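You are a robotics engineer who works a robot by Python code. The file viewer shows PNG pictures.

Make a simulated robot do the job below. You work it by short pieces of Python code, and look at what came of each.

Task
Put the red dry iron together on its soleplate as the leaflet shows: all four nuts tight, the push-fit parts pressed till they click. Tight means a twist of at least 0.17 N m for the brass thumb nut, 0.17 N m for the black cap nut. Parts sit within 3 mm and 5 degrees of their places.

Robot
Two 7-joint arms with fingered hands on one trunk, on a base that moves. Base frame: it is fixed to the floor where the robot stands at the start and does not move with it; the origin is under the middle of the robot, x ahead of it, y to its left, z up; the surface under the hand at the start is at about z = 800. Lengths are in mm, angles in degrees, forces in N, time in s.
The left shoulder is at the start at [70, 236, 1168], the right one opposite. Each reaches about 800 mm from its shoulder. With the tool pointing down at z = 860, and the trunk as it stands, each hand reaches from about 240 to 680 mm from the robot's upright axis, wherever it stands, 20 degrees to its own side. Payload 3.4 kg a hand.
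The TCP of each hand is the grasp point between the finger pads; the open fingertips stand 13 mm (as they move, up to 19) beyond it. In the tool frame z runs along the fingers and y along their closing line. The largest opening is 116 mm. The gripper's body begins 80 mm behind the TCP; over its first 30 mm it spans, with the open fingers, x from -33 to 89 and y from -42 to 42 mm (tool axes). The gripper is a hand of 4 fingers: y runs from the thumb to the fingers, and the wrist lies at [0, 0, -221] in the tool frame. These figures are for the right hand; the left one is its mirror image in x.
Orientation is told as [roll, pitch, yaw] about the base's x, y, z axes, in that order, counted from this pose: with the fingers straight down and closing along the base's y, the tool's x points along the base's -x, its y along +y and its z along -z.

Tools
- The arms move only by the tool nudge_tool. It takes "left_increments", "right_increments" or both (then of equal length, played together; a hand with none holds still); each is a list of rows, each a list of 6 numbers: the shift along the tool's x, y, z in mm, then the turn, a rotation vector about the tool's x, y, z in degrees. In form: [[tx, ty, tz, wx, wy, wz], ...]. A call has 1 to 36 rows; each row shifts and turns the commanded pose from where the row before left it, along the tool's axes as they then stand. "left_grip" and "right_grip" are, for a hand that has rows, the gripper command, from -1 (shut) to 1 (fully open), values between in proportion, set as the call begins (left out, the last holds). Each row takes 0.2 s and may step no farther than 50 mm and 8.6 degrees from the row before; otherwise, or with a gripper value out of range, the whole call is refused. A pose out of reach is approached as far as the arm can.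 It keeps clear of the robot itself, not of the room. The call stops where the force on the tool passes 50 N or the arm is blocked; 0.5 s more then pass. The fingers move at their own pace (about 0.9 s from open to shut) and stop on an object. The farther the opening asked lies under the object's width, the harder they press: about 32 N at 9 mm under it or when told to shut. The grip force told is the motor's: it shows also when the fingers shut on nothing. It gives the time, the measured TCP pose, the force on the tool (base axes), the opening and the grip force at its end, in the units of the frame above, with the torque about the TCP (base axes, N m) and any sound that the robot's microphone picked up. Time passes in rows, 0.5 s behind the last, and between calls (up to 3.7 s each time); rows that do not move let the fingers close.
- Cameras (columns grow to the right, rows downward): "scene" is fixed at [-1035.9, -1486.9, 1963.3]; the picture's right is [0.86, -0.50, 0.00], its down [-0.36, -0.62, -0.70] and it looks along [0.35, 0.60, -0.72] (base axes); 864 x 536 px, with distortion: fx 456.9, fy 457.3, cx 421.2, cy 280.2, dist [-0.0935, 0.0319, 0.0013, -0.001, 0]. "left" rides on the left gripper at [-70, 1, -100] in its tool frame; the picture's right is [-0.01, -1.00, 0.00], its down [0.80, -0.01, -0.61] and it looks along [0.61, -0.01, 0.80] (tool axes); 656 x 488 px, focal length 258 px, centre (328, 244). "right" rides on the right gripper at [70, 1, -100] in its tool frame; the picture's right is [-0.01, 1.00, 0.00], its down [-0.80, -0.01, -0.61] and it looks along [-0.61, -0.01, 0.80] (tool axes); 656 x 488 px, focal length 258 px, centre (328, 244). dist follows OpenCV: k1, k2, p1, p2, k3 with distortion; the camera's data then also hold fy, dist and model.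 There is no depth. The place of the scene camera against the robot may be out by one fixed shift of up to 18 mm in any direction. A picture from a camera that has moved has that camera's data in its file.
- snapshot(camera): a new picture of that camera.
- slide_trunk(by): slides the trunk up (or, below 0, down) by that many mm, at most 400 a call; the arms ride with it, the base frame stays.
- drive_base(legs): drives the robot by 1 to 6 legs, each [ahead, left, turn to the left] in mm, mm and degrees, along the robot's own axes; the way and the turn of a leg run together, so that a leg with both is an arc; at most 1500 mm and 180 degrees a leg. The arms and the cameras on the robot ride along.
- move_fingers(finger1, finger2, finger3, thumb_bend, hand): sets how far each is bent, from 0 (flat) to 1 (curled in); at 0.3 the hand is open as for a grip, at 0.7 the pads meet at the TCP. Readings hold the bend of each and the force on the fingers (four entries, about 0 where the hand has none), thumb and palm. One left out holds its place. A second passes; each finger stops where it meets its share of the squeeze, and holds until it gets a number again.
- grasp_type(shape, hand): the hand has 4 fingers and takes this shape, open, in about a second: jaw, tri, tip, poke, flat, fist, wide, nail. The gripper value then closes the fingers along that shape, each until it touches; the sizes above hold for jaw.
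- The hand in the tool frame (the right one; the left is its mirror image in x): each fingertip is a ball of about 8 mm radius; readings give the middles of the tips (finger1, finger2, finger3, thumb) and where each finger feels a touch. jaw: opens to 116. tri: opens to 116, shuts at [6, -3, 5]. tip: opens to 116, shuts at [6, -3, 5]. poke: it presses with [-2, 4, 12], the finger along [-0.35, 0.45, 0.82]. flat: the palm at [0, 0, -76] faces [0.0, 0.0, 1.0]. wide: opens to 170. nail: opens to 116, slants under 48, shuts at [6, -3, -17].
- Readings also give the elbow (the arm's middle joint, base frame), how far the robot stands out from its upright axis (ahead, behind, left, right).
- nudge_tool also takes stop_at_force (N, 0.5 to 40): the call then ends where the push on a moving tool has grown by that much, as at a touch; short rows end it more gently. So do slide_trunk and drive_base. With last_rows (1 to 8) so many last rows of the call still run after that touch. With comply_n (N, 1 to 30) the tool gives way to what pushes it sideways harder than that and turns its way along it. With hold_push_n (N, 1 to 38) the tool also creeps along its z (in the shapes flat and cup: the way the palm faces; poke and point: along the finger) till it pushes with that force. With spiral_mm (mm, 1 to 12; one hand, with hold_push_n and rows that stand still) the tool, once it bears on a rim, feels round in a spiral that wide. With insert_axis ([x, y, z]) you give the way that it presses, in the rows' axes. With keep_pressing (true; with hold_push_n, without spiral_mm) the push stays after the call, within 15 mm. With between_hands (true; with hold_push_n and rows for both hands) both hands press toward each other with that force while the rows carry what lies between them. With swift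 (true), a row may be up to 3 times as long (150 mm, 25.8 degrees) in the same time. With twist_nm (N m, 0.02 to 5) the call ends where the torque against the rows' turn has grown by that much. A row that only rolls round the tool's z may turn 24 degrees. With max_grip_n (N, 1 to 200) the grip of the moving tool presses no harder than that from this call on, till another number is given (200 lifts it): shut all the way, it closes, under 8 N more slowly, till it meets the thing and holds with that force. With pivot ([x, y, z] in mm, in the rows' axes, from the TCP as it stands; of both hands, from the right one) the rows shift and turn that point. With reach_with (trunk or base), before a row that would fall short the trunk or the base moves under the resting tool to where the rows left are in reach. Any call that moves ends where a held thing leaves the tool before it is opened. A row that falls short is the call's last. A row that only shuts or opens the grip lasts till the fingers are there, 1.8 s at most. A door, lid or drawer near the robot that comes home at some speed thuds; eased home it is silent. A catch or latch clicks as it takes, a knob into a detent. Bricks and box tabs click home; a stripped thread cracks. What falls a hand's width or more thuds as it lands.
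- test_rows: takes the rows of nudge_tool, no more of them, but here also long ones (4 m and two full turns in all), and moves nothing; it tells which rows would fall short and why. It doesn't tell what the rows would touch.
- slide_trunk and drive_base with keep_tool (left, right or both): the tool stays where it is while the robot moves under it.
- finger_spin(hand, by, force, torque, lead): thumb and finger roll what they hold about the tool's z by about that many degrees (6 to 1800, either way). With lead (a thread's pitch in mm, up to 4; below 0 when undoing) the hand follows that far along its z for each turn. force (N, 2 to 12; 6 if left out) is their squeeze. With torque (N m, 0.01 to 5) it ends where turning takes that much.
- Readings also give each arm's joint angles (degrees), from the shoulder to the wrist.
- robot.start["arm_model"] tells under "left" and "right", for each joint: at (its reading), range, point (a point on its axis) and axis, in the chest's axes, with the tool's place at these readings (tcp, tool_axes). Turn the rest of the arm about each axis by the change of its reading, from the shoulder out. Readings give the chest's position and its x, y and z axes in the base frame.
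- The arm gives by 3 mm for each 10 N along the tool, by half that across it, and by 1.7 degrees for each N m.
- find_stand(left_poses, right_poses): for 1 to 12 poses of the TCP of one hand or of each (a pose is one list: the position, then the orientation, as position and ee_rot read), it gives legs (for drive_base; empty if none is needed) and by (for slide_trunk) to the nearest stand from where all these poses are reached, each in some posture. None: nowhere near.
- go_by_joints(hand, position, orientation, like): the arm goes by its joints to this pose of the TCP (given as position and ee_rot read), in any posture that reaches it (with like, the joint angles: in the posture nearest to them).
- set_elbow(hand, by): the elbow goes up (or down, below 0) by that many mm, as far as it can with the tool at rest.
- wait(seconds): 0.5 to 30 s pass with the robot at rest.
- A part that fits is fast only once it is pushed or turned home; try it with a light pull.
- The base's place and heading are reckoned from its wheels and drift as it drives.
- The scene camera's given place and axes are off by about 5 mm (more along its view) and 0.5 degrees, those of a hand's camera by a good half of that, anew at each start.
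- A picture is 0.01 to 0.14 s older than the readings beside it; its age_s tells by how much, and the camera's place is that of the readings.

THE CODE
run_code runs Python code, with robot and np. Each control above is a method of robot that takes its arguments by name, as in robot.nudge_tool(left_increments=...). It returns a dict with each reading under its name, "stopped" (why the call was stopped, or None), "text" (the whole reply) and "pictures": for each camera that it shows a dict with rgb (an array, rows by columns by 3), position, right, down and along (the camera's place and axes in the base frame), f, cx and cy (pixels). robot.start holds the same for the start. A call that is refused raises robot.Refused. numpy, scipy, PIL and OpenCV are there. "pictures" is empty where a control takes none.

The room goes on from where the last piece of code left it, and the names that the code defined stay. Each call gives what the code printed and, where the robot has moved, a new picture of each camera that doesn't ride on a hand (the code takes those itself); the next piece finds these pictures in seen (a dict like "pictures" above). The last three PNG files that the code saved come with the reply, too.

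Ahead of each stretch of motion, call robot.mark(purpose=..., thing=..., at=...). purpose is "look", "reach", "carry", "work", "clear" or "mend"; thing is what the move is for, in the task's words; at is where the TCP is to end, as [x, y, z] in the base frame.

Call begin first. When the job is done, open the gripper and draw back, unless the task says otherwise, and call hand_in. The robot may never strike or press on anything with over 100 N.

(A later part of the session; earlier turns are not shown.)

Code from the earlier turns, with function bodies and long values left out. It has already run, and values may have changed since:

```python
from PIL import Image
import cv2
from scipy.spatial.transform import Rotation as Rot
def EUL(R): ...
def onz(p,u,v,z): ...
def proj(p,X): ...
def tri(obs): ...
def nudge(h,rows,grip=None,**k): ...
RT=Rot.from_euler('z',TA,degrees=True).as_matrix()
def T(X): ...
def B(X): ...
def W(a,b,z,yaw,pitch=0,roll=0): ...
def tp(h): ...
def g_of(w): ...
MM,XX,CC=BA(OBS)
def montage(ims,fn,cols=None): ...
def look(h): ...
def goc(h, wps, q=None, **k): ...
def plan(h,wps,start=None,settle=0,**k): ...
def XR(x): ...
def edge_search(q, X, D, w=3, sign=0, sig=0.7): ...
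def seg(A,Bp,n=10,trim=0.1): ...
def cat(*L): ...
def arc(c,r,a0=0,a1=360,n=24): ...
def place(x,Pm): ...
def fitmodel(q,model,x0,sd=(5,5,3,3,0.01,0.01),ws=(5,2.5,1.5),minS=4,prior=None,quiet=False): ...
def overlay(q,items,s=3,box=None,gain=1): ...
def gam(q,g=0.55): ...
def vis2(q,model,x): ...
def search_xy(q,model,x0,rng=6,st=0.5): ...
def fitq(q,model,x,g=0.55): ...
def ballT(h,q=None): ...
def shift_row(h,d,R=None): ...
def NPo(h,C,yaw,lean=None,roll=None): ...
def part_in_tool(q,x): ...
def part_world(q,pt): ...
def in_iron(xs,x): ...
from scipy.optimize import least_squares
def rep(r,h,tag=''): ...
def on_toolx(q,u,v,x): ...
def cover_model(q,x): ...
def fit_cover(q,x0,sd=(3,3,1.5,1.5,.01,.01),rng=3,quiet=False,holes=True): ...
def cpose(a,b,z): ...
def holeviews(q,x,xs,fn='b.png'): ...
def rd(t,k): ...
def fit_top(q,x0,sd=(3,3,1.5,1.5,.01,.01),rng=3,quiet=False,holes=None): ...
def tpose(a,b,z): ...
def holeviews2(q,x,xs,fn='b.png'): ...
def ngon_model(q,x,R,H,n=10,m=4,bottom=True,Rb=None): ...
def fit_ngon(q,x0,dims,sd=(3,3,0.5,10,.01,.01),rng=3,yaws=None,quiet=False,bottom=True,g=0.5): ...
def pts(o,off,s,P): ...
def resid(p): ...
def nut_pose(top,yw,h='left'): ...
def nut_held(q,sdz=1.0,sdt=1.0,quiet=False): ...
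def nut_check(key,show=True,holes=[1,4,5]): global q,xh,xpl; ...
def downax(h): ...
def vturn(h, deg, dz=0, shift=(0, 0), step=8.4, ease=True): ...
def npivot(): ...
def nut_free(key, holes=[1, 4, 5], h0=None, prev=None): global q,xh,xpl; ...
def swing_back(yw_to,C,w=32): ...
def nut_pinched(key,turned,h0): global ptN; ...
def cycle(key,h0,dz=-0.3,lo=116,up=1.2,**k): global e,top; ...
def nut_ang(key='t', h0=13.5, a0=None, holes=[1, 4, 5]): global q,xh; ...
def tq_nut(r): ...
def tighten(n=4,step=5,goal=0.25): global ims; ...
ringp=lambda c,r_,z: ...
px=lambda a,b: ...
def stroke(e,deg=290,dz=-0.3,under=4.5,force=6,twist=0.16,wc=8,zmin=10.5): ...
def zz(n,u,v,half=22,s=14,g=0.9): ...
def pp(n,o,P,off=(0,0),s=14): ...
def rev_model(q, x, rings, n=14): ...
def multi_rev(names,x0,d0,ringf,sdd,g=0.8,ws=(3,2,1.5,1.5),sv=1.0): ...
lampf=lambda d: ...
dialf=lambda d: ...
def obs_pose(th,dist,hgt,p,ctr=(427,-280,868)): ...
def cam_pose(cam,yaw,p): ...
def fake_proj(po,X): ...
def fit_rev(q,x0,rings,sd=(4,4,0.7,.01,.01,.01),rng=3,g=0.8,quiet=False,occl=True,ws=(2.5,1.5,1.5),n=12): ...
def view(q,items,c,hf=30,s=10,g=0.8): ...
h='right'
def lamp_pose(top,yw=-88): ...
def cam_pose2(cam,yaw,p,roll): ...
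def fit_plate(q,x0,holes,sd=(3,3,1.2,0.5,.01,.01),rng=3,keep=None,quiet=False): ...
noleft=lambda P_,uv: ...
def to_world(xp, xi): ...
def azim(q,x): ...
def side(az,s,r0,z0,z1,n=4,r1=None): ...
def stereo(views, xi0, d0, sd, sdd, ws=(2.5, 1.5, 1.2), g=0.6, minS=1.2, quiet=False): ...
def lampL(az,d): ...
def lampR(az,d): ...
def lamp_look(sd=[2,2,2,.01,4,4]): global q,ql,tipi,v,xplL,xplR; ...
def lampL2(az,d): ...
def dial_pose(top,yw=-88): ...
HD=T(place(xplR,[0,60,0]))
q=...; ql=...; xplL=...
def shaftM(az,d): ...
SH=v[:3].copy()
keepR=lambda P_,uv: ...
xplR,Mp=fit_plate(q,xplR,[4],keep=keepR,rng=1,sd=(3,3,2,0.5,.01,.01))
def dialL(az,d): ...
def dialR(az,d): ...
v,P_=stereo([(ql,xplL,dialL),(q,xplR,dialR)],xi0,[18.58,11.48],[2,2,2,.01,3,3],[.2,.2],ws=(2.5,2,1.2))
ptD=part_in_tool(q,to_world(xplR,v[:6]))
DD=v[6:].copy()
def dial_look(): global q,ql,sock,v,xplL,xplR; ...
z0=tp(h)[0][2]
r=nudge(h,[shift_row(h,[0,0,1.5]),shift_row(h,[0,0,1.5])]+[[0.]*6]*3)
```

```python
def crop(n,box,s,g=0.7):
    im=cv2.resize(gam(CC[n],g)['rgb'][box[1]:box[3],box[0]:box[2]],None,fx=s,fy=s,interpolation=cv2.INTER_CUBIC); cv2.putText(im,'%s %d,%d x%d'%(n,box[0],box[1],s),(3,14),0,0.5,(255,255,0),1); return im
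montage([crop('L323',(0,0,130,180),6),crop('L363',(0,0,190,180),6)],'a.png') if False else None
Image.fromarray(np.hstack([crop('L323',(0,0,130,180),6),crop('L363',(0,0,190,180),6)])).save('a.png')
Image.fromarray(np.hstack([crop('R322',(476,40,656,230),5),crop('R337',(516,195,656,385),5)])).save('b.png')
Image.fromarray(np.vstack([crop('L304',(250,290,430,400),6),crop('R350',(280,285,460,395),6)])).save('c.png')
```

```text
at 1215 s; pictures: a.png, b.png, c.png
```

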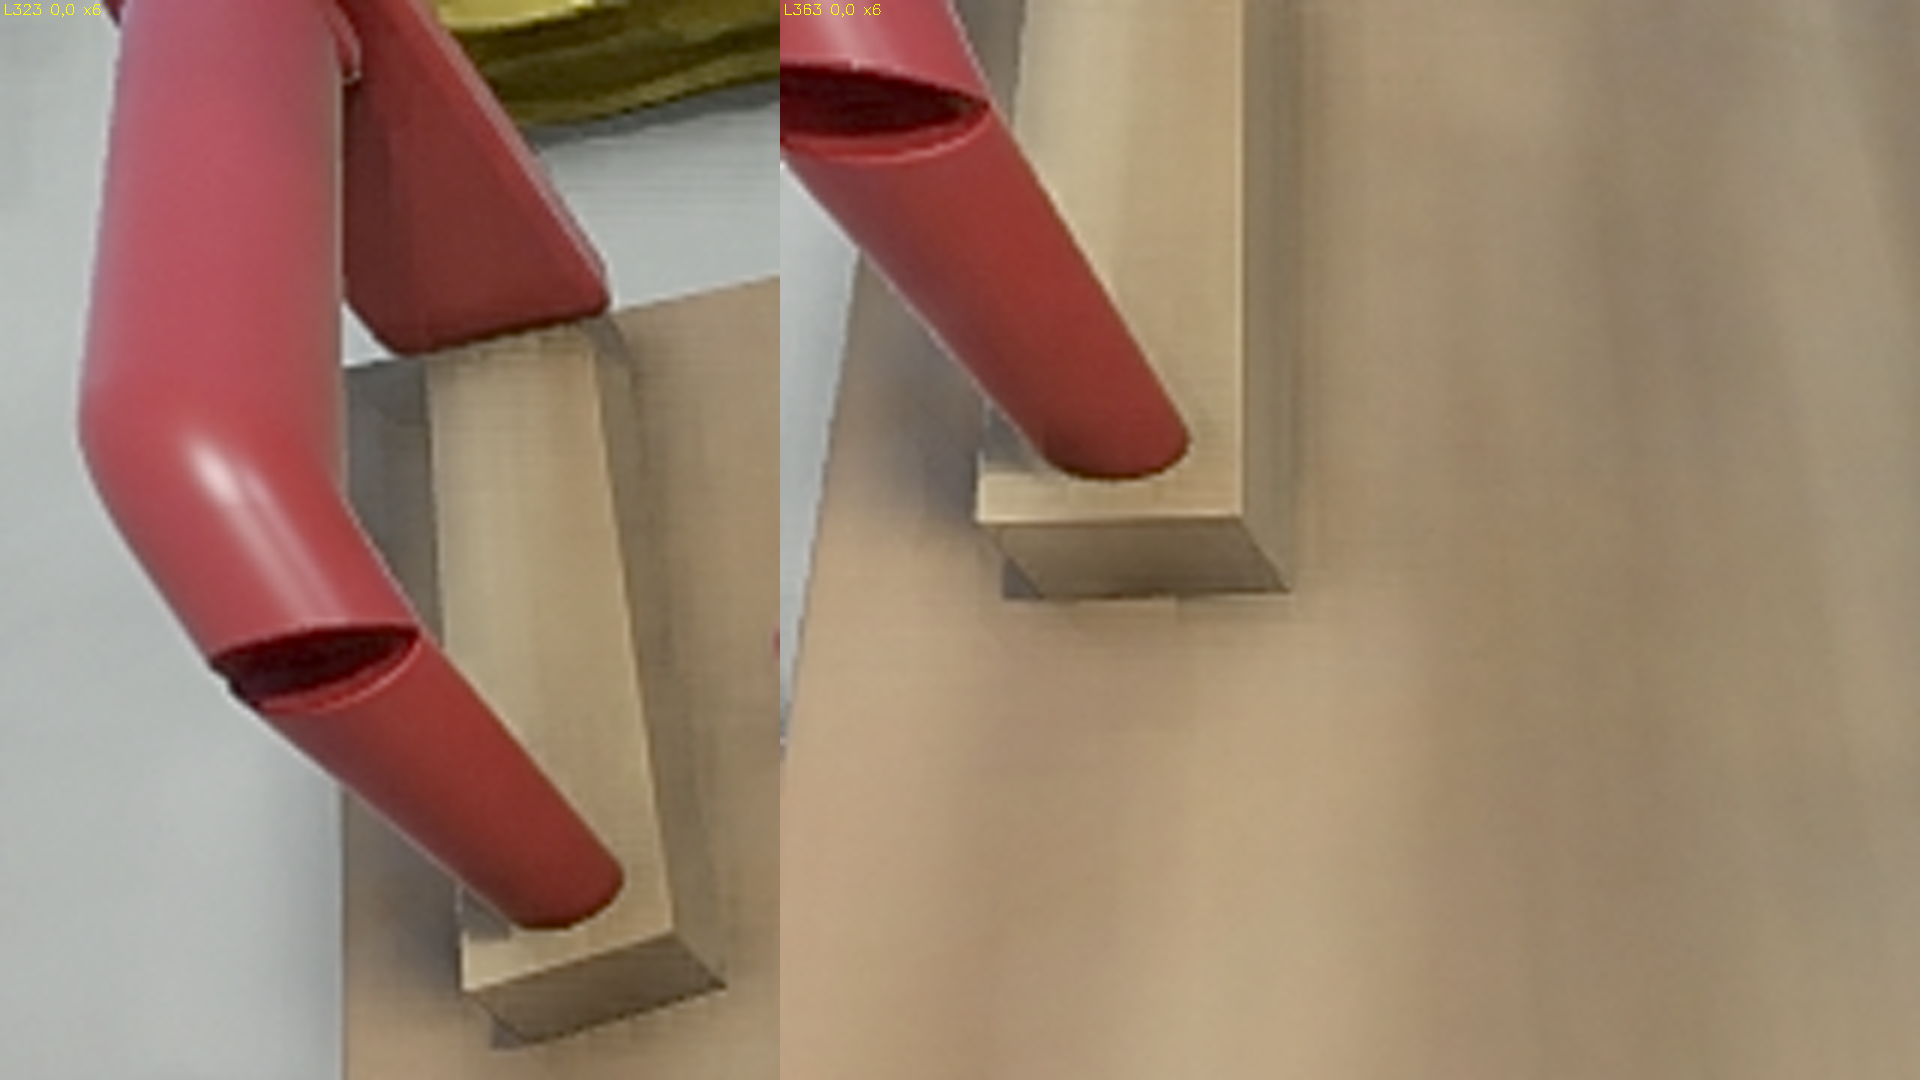

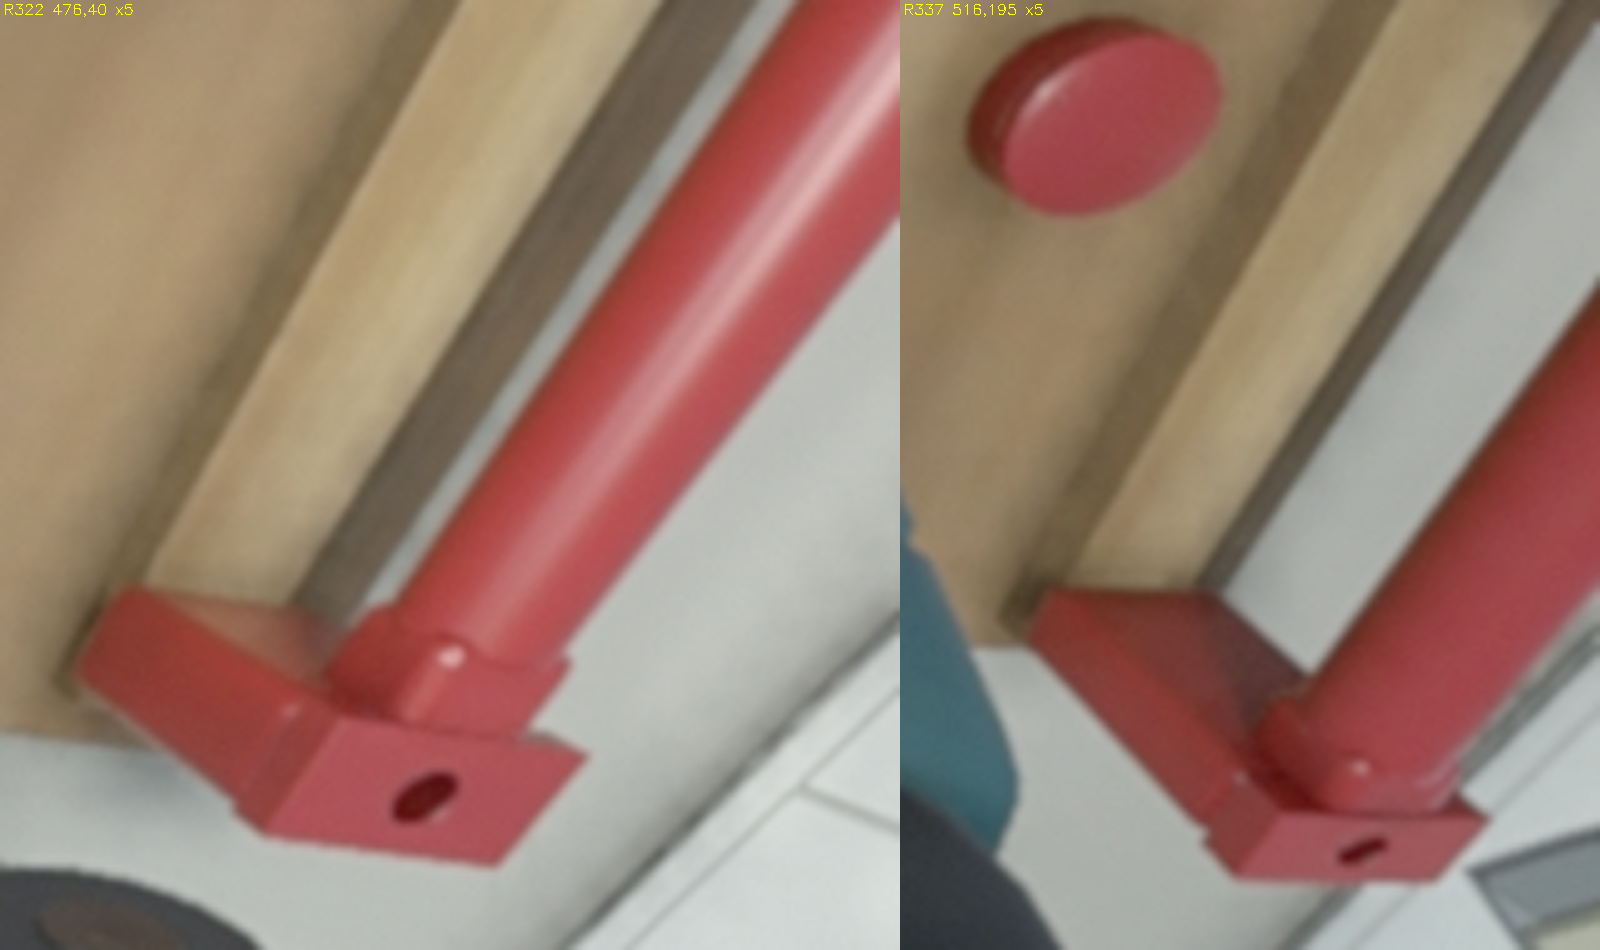

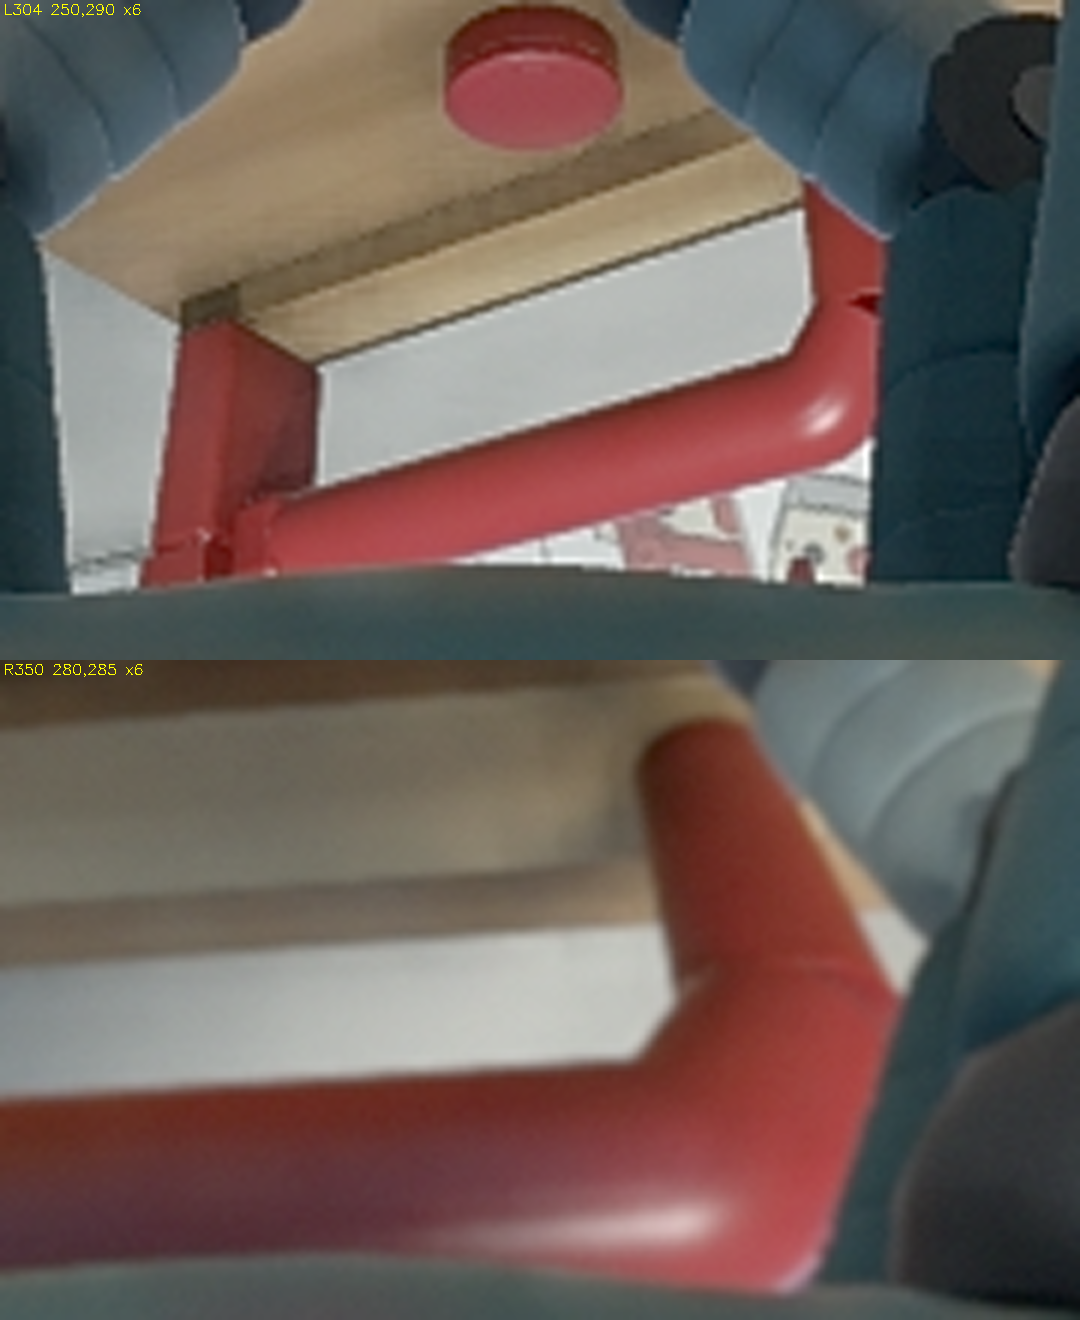

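```python
a1=pts((476,40),(0,0),5,[(337,712),(590,757),(498,866),(265,832),(128,586),(76,675),(425,798)])
a2=pts((516,195),(900,0),5,[(1283,811),(1491,820),(1437,881),(1238,880),(1049,594),(1030,640),(1362,851)])
for i,nm in enumerate(['A','B','C','D','foot-+','foot--','hole']):
    X,res=tri([(CC['R322'],*a1[i]),(CC['R337'],*a2[i])]); print(nm,T(X).round(1),res)
print(T(onz(CC['L323'],608/6-.4,312/6-.4,823.8)).round(1),T(onz(CC['L323'],398/6-.4,355/6-.4,823.8)).round(1))
def handle_model(q,x,d,parts=('top','block','bar','leg','foot')):
    W_,D_,Hb,yb,Rb,zb,r0,r1,Lf=d[:9]
    p,Q_=XR(np.array(x,float)); c=Q_.T@(q['position']-p); L=[]
    cs=[np.array([sx*W_/2,yb+sy*D_/2,Hb]) for sx,sy in ((-1,1),(1,1),(1,-1),(-1,-1))]
    if 'top' in parts and c[2]>Hb+10:
        for i in range(4):
            if i!=0: L.append(seg(cs[i],cs[(i+1)%4],6,0.12))
        L.append(seg(cs[0],cs[0]+[6,0,0],2,0.2)); L.append(seg(cs[1],cs[1]-[6,0,0],2,0.2))
    if 'block' in parts:
        # the two outline edges and the foot's near edges
        ang=[np.arctan2(np.cross(([0,yb]-c[:2]),(k[:2]-c[:2])),np.dot(([0,yb]-c[:2]),(k[:2]-c[:2]))) for k in cs]
        for i in (int(np.argmin(ang)),int(np.argmax(ang))):
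            k=cs[i]-[np.sign(cs[i][0])*.4,np.sign(cs[i][1]-yb)*.4,0]; L.append(seg([k[0],k[1],2],[k[0],k[1],24],5,0.05))
        for i in range(4):
            a,b=cs[i]*[1,1,0],cs[(i+1)%4]*[1,1,0]; nrm=(a+b)/2-[0,yb,0]
            if np.dot(nrm/np.linalg.norm(nrm),c-a)>0.2*np.linalg.norm(c-a): L.append(seg(a,b,5,0.18))
    if 'bar' in parts:
        e=np.array([c[0],c[2]-zb]); dd=np.linalg.norm(e); al=np.arctan2(e[1],e[0]); be=np.arccos(Rb/dd)
        for s in (1,-1):
            o=np.array([Rb*np.cos(al+s*be),0,zb+Rb*np.sin(al+s*be)]); L.append(seg(o+[0,32,0],o+[0,132,0],14,0.02))
    az=np.degrees(np.arctan2(c[1]-Lf,c[0]))
    if 'leg' in parts:
        for s in (1,-1):
            P_,D2=side(az,s,r0+(r1-r0)*3/30,3,24,6,r1=r0+(r1-r0)*24/30); L.append((P_+[0,Lf,0],D2))
    if 'foot' in parts: L.append(arc([0,Lf,0],r0,az-70,az+70,8))
    return cat(*L)
HV={'R322':('top','block','bar'),'R337':('top','block','bar','foot','leg'),'L323':('block','bar','leg','foot'),'L304':('block','bar'),'R350':('bar','leg','foot'),'R339':('bar','leg','foot'),'L363':('leg','foot')}
XH=np.array([672,-588,823.5,0.7,0,0]); DH=np.array([36,21,61,0,11.5,51,7.5,9,165.5])
ims=[]
for n,pr in HV.items():
    M=handle_model(CC[n],XH,DH,pr); P_=place(XH,M[0]); uv=proj(CC[n],P_); lo=np.clip(uv.min(0)-12,0,[655,487]).astype(int); hi=np.clip(uv.max(0)+12,0,[655,400]).astype(int); s=max(1,int(480/max(hi-lo)))
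    ims.append(overlay(gam(CC[n],0.7),[P_],s=s,box=(lo[0],lo[1],hi[0],hi[1])))
montage(ims,'a.png',cols=4)
```

```text
A [ 652.4 -576.2  884. ] [array([ 0.2, -0. ]), array([-0.2, -0. ])]
B [ 692.9 -576.9  884.3] [array([-0.9,  0. ]), array([0.7, 0.1])]
C [ 693.9 -595.9  883.6] [array([-0.4, -0. ]), array([0.3, 0.1])]
D [ 653.1 -595.5  884.8] [array([-0.,  0.]), array([0., 0.])]
foot-+ [ 652.3 -577.4  825.8] [array([-1.5,  0.2]), array([1.2, 0. ])]
foot-- [ 655.6 -594.8  822.8] [array([ 0.5, -0.1]), array([-0.4,  0. ])]
hole [ 673.6 -586.7  884.3] [array([-0.6,  0. ]), array([0.5, 0.1])]
[ 654.7 -584.   823.8] [ 691.3 -583.6  823.8]
at 1215 s; pictures: a.png
```

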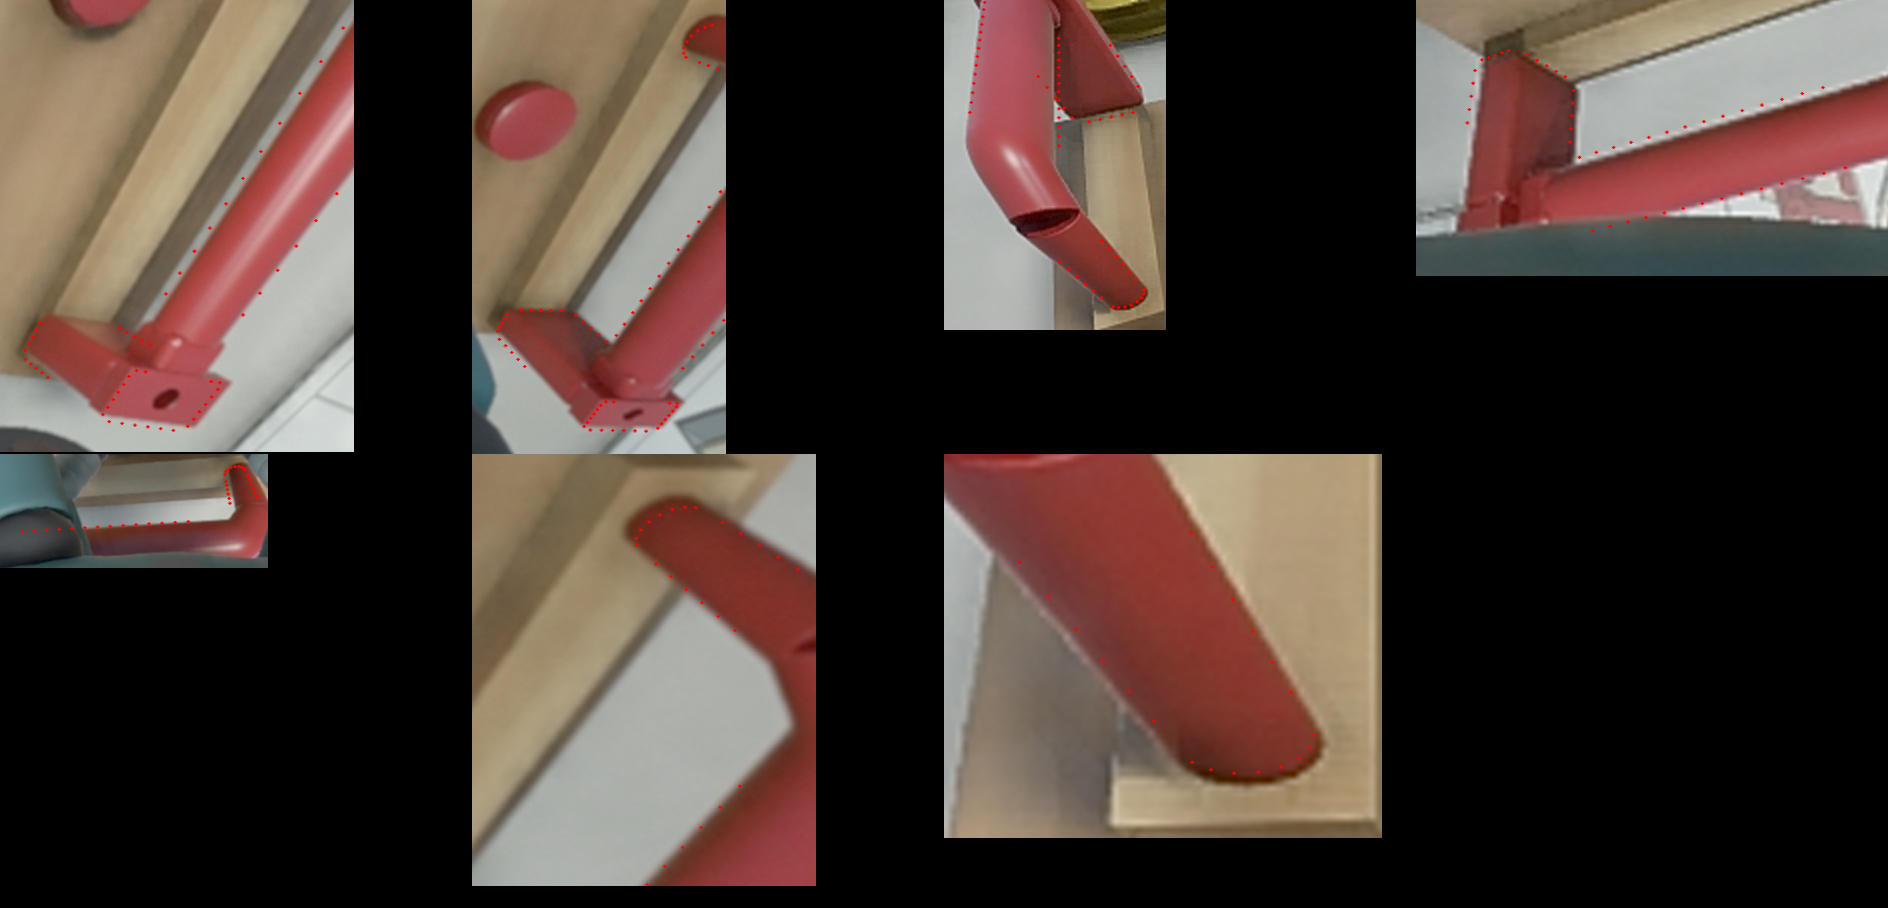

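```python
def handle_model(q,x,d,parts=('top','block','bar','leg','foot'),cam=None):
    W_,D_,Hb,yb,Rb,zb,r0,r1,Lf,W2,D2_=d[:11]
    p,Q_=XR(np.array(x,float)); c=Q_.T@(q['position']-p) if cam is None else cam; L=[]
    sg=((-1,1),(1,1),(1,-1),(-1,-1))
    cs=[np.array([sx*W_/2,yb+sy*D_/2,Hb]) for sx,sy in sg]; cl=[np.array([sx*W2/2,sy*D2_/2,0]) for sx,sy in sg]
    if 'top' in parts and c[2]>Hb+10:
        for i in range(1,4): L.append(seg(cs[i],cs[(i+1)%4],6,0.12))
        L.append(seg(cs[0],cs[0]+[6,0,0],2,0.2)); L.append(seg(cs[1],cs[1]-[6,0,0],2,0.2))
    if 'block' in parts:
        cr=lambda a,b:a[0]*b[1]-a[1]*b[0]
        ang=[np.arctan2(cr(-c[:2],k[:2]-c[:2]),np.dot(-c[:2],k[:2]-c[:2])) for k in cl]
        for i in (int(np.argmin(ang)),int(np.argmax(ang))):
            k=cl[i]-[np.sign(cl[i][0])*.5,np.sign(cl[i][1])*.5,0]; L.append(seg([k[0],k[1],2.5],[k[0],k[1],22],5,0.05))
        for i in range(4):
            a,b=cl[i],cl[(i+1)%4]; nrm=(a+b)/2
            if np.dot(nrm/np.linalg.norm(nrm),c-a)>0.2*np.linalg.norm(c-a): L.append(seg(a+[0,0,.4],b+[0,0,.4],5,0.2))
    if 'bar' in parts:
        e=np.array([c[0],c[2]-zb]); dd=np.linalg.norm(e); al=np.arctan2(e[1],e[0]); be=np.arccos(Rb/dd)
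        for s in (1,-1):
            o=np.array([Rb*np.cos(al+s*be),0,zb+Rb*np.sin(al+s*be)]); L.append(seg(o+[0,34,0],o+[0,132,0],14,0.02))
    az=np.degrees(np.arctan2(c[1]-Lf,c[0]))
    if 'leg' in parts:
        for s in (1,-1):
            P_,D2=side(az,s,r0+(r1-r0)*3/30,3,24,6,r1=r0+(r1-r0)*24/30); L.append((P_+[0,Lf,0],D2))
    if 'foot' in parts: L.append(arc([0,Lf,0],r0,az-70,az+70,8))
    return cat(*L)
def fit_handle_multi(HV,XH,DH,sdd,ws=(5,3,2,1.5),sv=1.5):
    names=list(HV); nd=len(DH); v=np.r_[XH,DH,np.zeros(3*len(names))]; v0=v.copy()
    X_=lambda v,i: v[:6]+np.r_[v[6+nd+3*i:9+nd+3*i],0,0,0]
    for w in ws:
        obs=[]
        for i,n in enumerate(names):
            qq=CC[n]; x=X_(v,i); p,Q_=XR(x); cam=Q_.T@(qq['position']-p); M=handle_model(qq,x,v[6:6+nd],HV[n],cam); Mv=vis2(qq,M,x); ok=np.array([(np.abs(Mv[0]-m).sum(1)<1e-9).any() for m in M[0]])
            uv,nv,m=edge_search(gam(qq,0.7),place(x,M[0]),M[1]@XR(x)[1].T,w); obs.append((uv,nv,ok&(m>3),cam))
        def f(y):
            E=[]
            for i,(n,(uv,nv,ok,cam)) in enumerate(zip(names,obs)):
                x=X_(y,i); e=((proj(CC[n],place(x,handle_model(CC[n],x,y[6:6+nd],HV[n],cam)[0]))-uv)*nv).sum(1)[ok]/0.35; E.append(np.sign(e)*np.sqrt(2*np.log1p(e*e/2)))
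            return np.r_[np.concatenate(E),(y[:6]-v0[:6])/[5,5,1,2,.3,.5],(y[6:6+nd]-v0[6:6+nd])/sdd,y[6+nd:]/sv]
        s=least_squares(f,v); v=s.x
    err=np.sqrt(np.diag(np.linalg.inv(s.jac.T@s.jac)))
    print('pose',v[:6].round(2),'\ndims',v[6:6+nd].round(2),'\n  +-',err[6:6+nd].round(2),'\noffs',v[6+nd:].reshape(-1,3).round(1).tolist())
    ims=[]
    for i,n in enumerate(names):
        x=X_(v,i); P_=place(x,handle_model(CC[n],x,v[6:6+nd],HV[n])[0]); uv=proj(CC[n],P_); lo=np.clip(uv.min(0)-12,0,[655,487]).astype(int); hi=np.clip(uv.max(0)+12,0,[655,400]).astype(int); s=max(1,int(490/max(hi-lo)))
        ims.append(overlay(gam(CC[n],0.7),[P_],s=s,box=(lo[0],lo[1],hi[0],hi[1])))
    montage(ims,'a.png',cols=4)
    return v[:6],v[6:6+nd]
XH,DH=fit_handle_multi(HV,np.array([673,-587.5,823.3,1.0,0,0]),np.array([40.5,19.3,61,0,10.5,52,7.5,9,165.5,39,18.5]),np.array([1.5,1,2,1,1.5,3,1,1.5,1,2,2]))
```

```text
pose [ 671.22 -585.36  824.04    1.18    0.07   -0.03] 
dims [ 39.63  19.87  61.54  -0.22  10.61  51.78   7.94   9.78 166.87  38.12  17.62] 
  +- [0.3  0.19 0.24 0.17 0.05 0.21 0.09 0.11 0.52 0.31 0.23] 
offs [[0.0, 0.1, 0.5], [1.0, -0.4, -1.3], [-1.3, 2.9, 3.0], [2.1, -0.6, -0.3], [-1.2, -1.0, 0.1], [-1.2, -1.2, -1.2], [0.4, 0.4, 0.8]]
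at 1215 s; pictures: a.png
```

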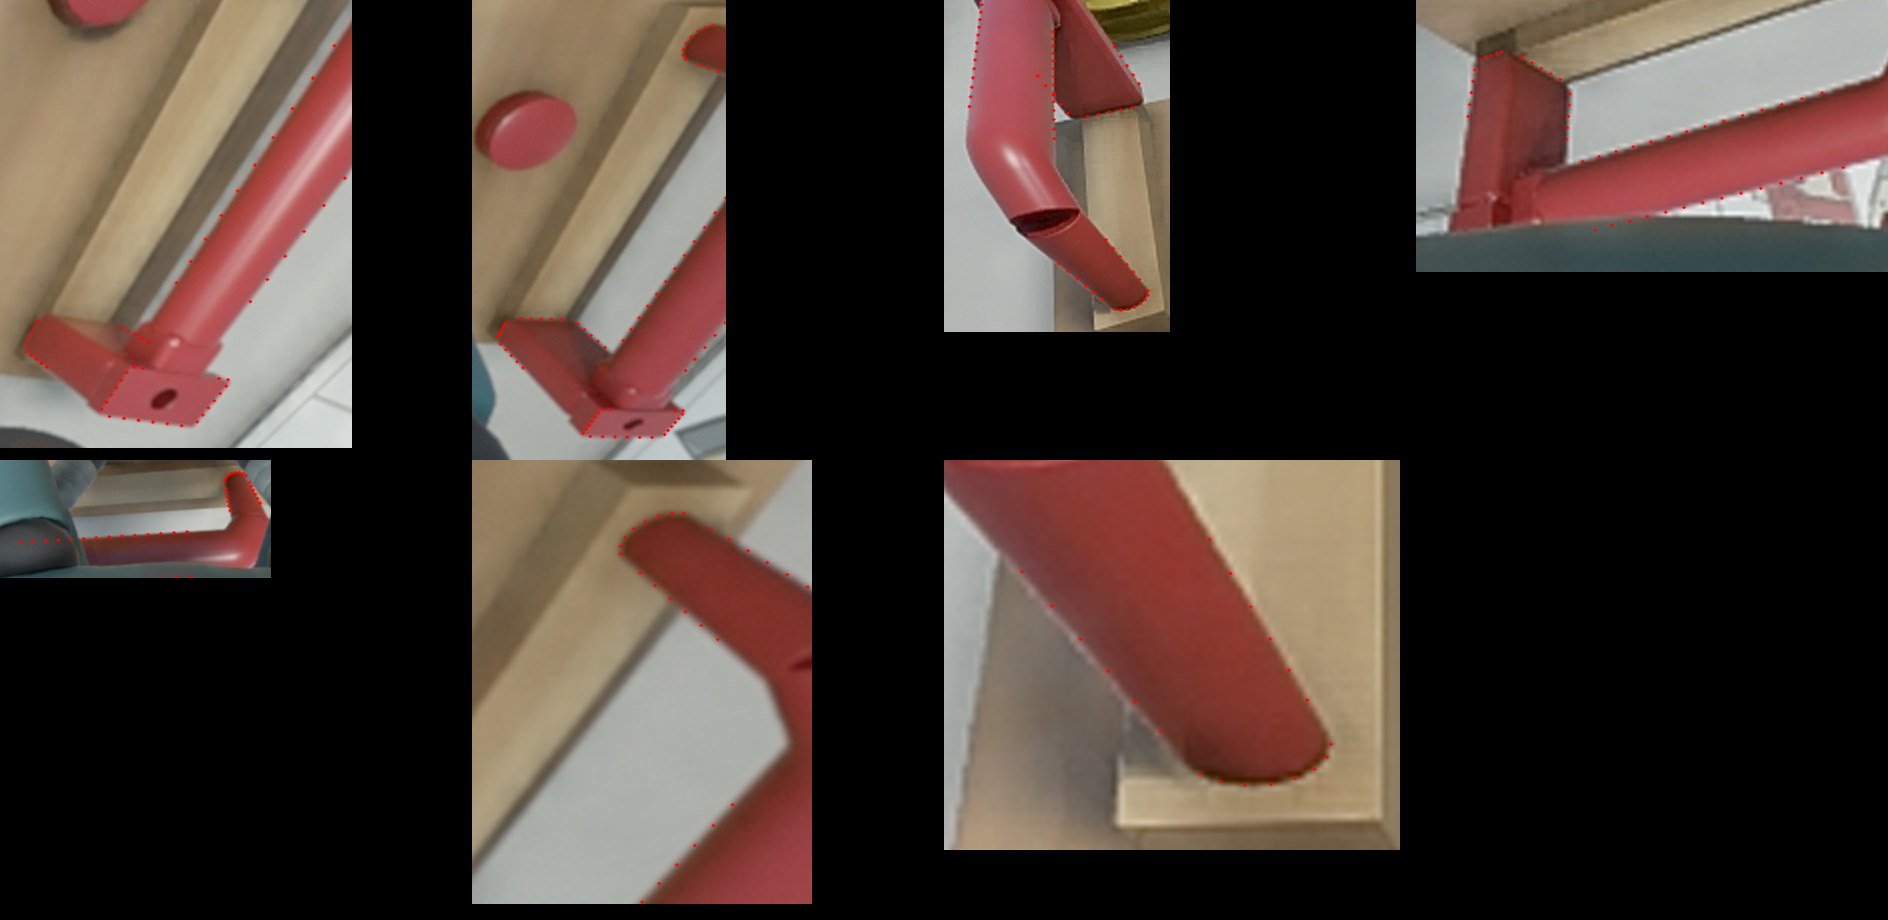

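```python
DH[8]=166.1
def grip_pose(xh_,up=0,yg=78.,zg=4.3):
    p,Q_=XR(np.array(xh_,float)); R=np.c_[Q_[:,1],Q_[:,0],-Q_[:,2]]; return (p+Q_@[0,yg,DH[5]+zg]+[0,0,up],R)
XH=np.array([671.2,-585.6,823.5,1.2,0,0]); gp=grip_pose(XH); print(T(gp[0]),EUL(RT.T@gp[1]),np.linalg.det(gp[1]))
cb=ballT(h)
wps=[NPo(h,cb+[0,0,25],-88),W(520,-395,945,-88,4),(gp[0]+B([-25,15,55]),gp[1]),grip_pose(XH,32)]
rows=[[0.]*6]+plan(h,wps,blend=20,settle=2); t=robot.test_rows(right_increments=rows); print(len(rows),t['text'][:300])
print('leaflet foot',T(onz(CC['R322'],540,288,800)),T(onz(CC['R322'],650,172,800)))
if 'short' not in t['text']:
    robot.mark(purpose='reach',thing='red handle',at=gp[0].tolist())
    r=nudge(h,rows,g_of(46)); rep(r,h,'over')
    q=look(h); ql=look('left')
    M=handle_model(q,XH,DH,('top','block','bar'))
    Image.fromarray(overlay(gam(q,0.8),[place(XH,M[0])],s=3,box=(170,0,490,400))).save('a.png')
    Image.fromarray(overlay(gam(ql,0.8),[],s=3,box=(0,0,560,280))).save('b.png')
```

```text
[ 669.56649125 -507.61710669  879.57575973] [  0.    0.  -88.8] 0.9999999999999999
14 every row is in reach
right fingertips at the last pose, as now bent (base frame): [[754.0, -365.0, 910.0], [773.0, -400.0, 907.0], [725.0, -409.0, 907.0], [727.0, -371.0, 909.0]]
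leaflet foot [ 831.83679546 -749.56515422  800.        ] [ 833.89821616 -573.36368828  800.        ]
over yaw -89 stop  | F [ 0.4  0.2 -0.2] mean [ 0.48 -0.23 -0.72] tq 0.001 w 46.3 ff [0.1, 0.1, 0.0, 0.0, 0.1, 0.0] touch None []
R364 tool(T) [ 669.   -508.32  912.17] [ -0.26   0.42 -88.9 ] read [ 669.6 -506.8  911.5]
L365 tool(T) [ 518.12 -204.1   886.06] [-23.02 -60.84 -88.28] read [ 518.5 -202.9  886.2]
at 1219 s; pictures: scene, a.png, b.png
```

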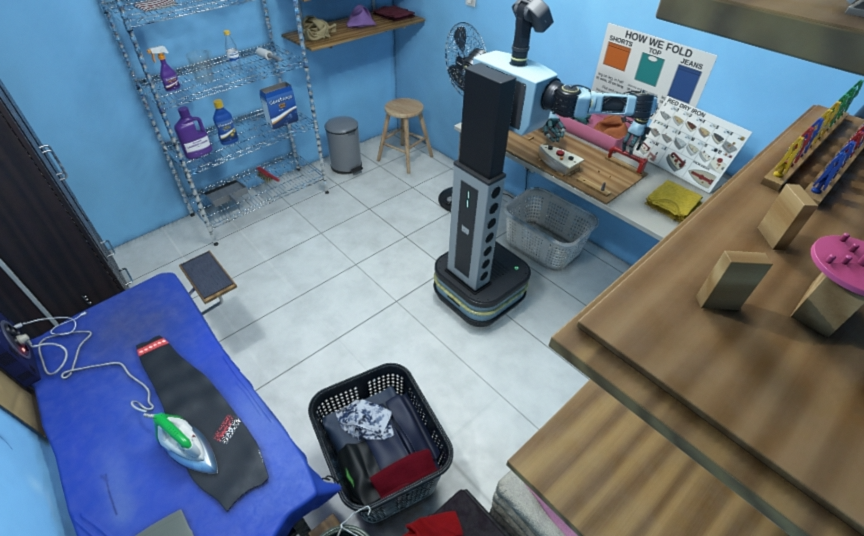

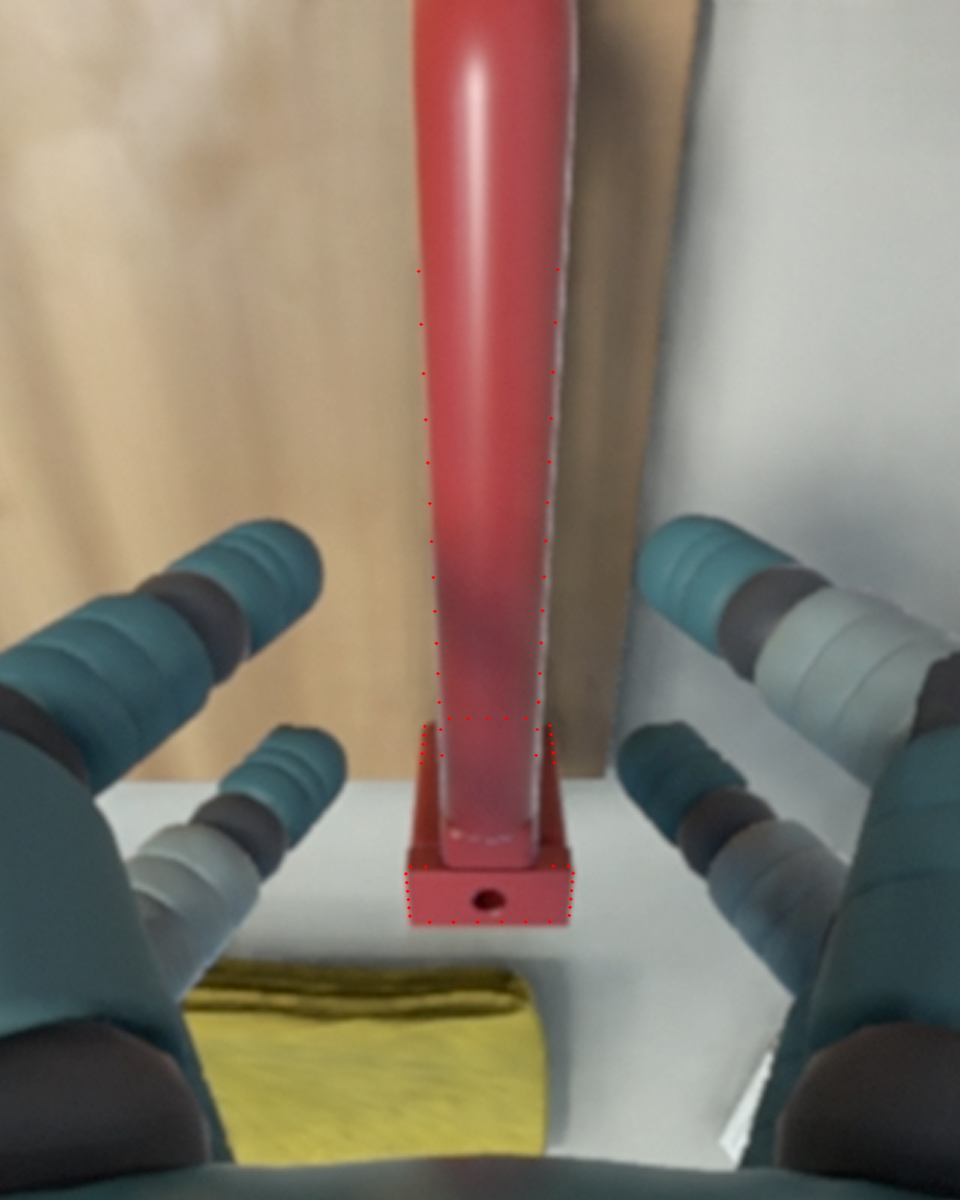

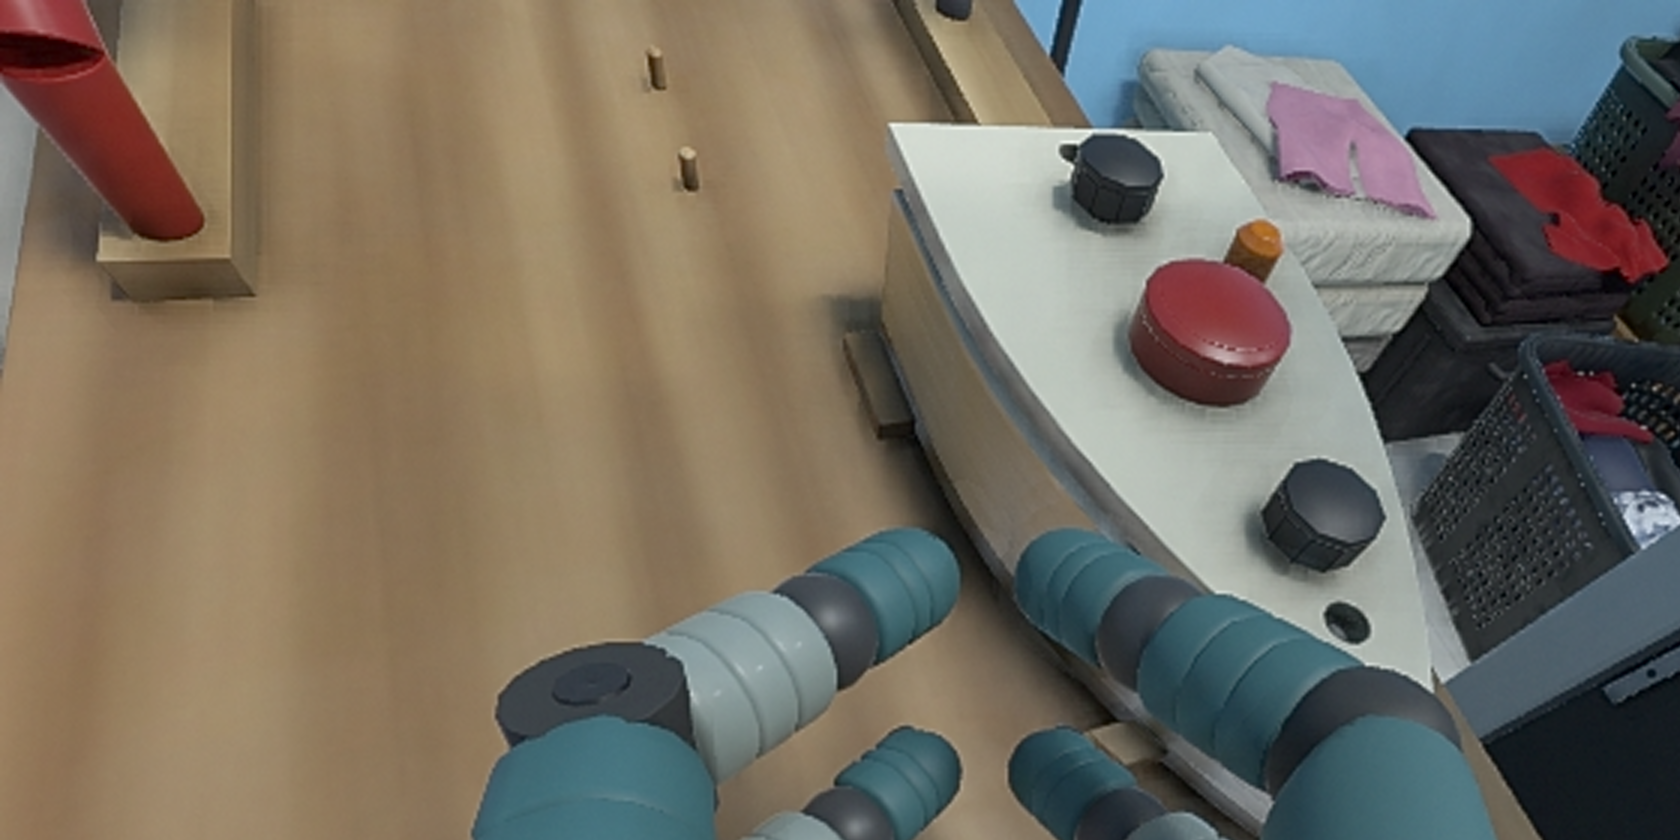

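```python
def hR(q,x):
    M=handle_model(q,x,DH,('top','block','bar')); ok=~((M[0][:,2]<1)&(np.abs(M[0][:,0])<17)); M=(M[0][ok],M[1][ok])
    # the bar's front part, right under the camera
    p,Q_=XR(np.array(x,float)); c=Q_.T@(q['position']-p); e=np.array([c[0],c[2]-DH[5]]); al=np.arctan2(e[1],e[0]); be=np.arccos(DH[4]/np.linalg.norm(e)); L=[M]
    for s in (1,-1):
        o=np.array([DH[4]*np.cos(al+s*be),0,DH[5]+DH[4]*np.sin(al+s*be)]); L.append(seg(o+[0,136,0],o+[0,146,0],3,0.0))
    return vis2(q,cat(*L),x)
def fit_hR(q,x0,sd=(3,3,1.0,2,.3,.3),rng=2.5):
    x0=np.array(x0,float); M=hR(q,x0); G=gam(q,0.8); x=search_xy(G,M,x0,rng,0.5); x=fitmodel(G,M,x,sd=sd,ws=(2.5,1.5,1.5),prior=np.r_[x[:2],x0[2:]],minS=2,quiet=True)
    print(q['name'],'handle',x.round(2),'Q %.2f'%fitq(q,M,x),'n',len(M[0])); return x,M
XH,M=fit_hR(q,XH)
r=goc(h,[grip_pose(XH,12),grip_pose(XH,0.5)],q,pk=dict(vmax=14,blend=4,settle=2),grip=g_of(36)); rep(r,h,'down')
q=look(h); XH,M=fit_hR(q,XH)
gp=grip_pose(XH); print('to go',T(gp[0]-q['tool'][0]).round(2),Rot.from_matrix(q['tool'][1].T@gp[1]).as_rotvec(degrees=True).round(2),r['right_fingertips'])
Image.fromarray(overlay(gam(q,0.8),[place(XH,M[0])],s=3,box=(170,0,490,400))).save('a.png')
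```

```text
R364 handle [ 670.92 -587.9   823.23    0.99   -0.52    0.26] Q 0.80 n 66
down yaw -89 stop  | F [-0.1 -0.4  0. ] mean [ 0.35 -0.06 -0.63] tq 0.011 w 35.8 ff [0.1, 0.0, 0.0, 0.1, 0.0, 0.0] touch None []
R366 tool(T) [ 671.35 -508.62  878.95] [  0.01  -0.46 -88.8 ] read [ 671.2 -508.   878.9]
R366 handle [ 671.01 -585.48  825.7     0.93   -0.89   -0.15] Q 0.85 n 66
to go [-1.75  1.98  1.61] [-0.12 -0.42  0.28] [[19.6, 26.1, 5.7], [-18.8, 26.4, 3.6], [-18.6, -26.3, 5.1], [18.2, -26.5, 4.4]]
at 1221 s; pictures: scene, a.png
```

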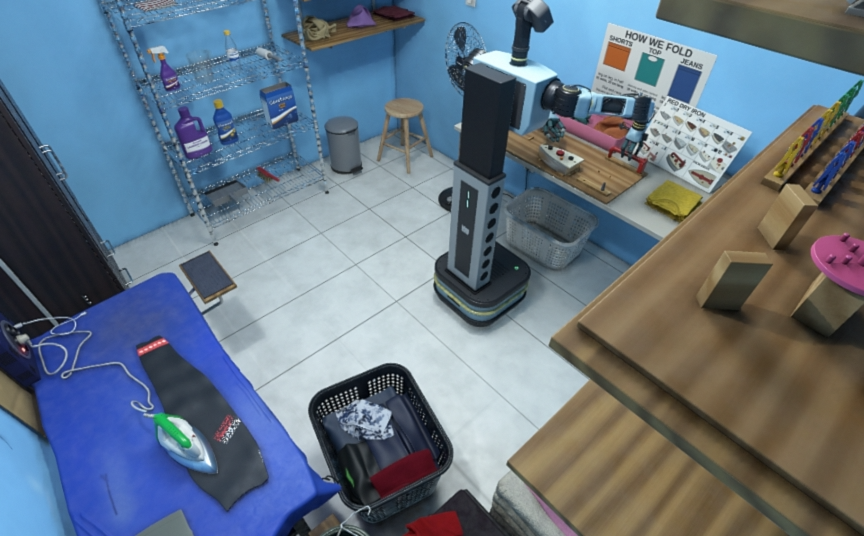

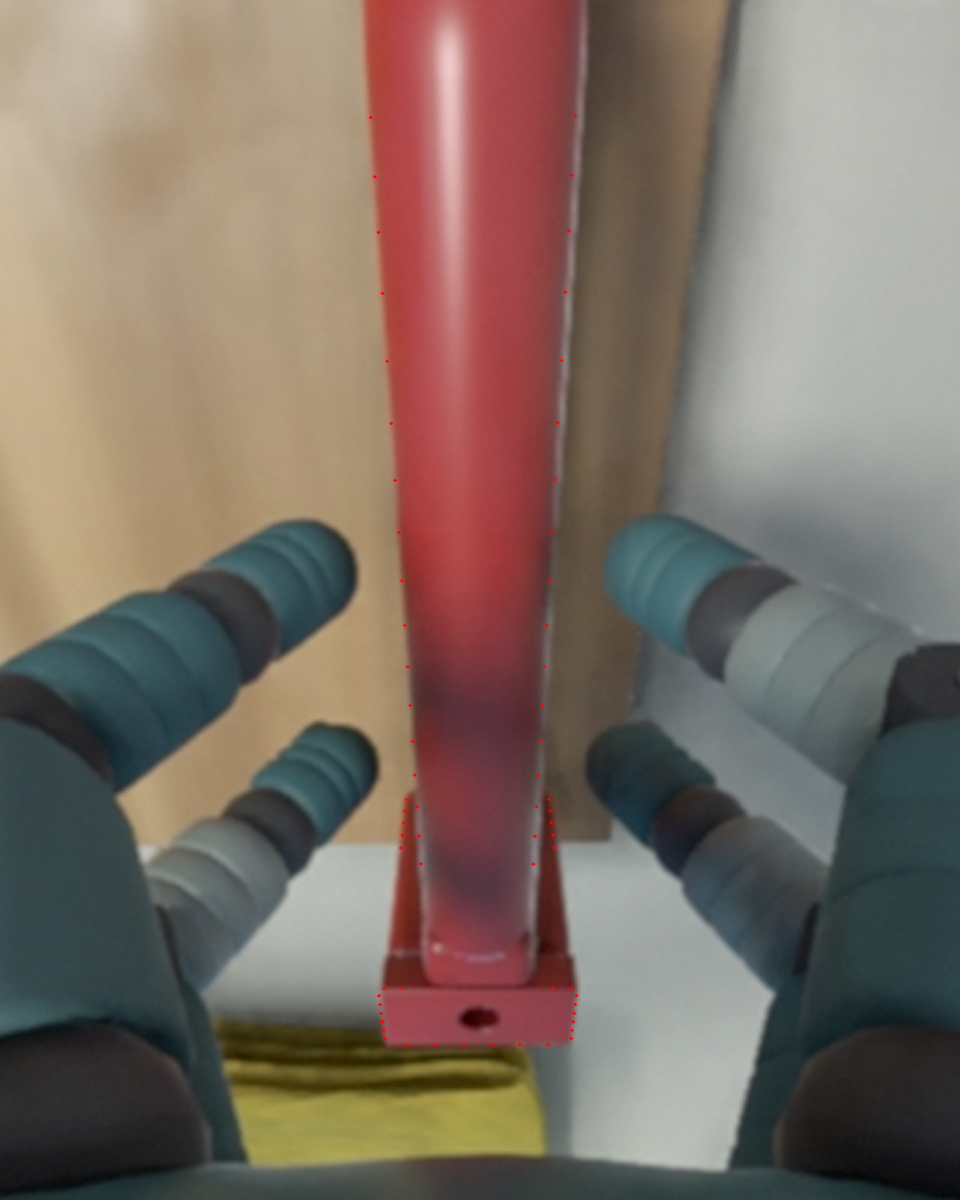

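```python
r=nudge(h,[shift_row(h,[-1.0,0.5,0.6])]+[[0.]*6]*5,g_of(10),max_grip_n=18); rep(r,h,'grip'); print(r['right_fingertips'])
q=look(h); XH,M=fit_hR(q,np.r_[XH[:2],824,1,0,0]); ptH=part_in_tool(q,XH); print(ptH[0],EUL(RT.T@q['tool'][1]))
ql=look('left')
montage([overlay(gam(q,0.8),[place(XH,M[0])],s=2,box=(170,0,490,400)),overlay(gam(ql,0.8),[],s=6,box=(0,0,133,133))],'a.png')
```

```text
grip yaw -89 stop  | F [ 0.3 -1.2  0.1] mean [ 0.47 -0.6   0.2 ] tq -0.045 w 19.1 ff [16.3, 14.9, 15.0, 0.0, 16.1, 0.0] touch [[18.3, 10.8, 2.4], [-18.8, 10.5, 3.3], [-19.0, -9.5, 2.9], [17.8, -10.6, 3.4]] []
[[18.9, 16.7, 4.2], [-18.7, 16.3, 4.0], [-18.9, -14.4, 4.1], [18.5, -14.5, 2.9]]
R367 tool(T) [ 668.85 -508.66  879.77] [  0.04  -0.49 -88.98] read [ 670.7 -506.6  878.2]
R367 handle [ 669.54 -579.58  826.12    1.02    0.27    0.16] Q 0.62 n 53
[-70.45579305  -0.6033631   54.25242711] [  0.03516996  -0.48988095 -88.98292558]
L368 tool(T) [ 518.29 -204.11  885.97] [-23.06 -60.83 -88.25] read [ 518.7 -203.   886.1]
at 1223 s; pictures: scene, a.png
```

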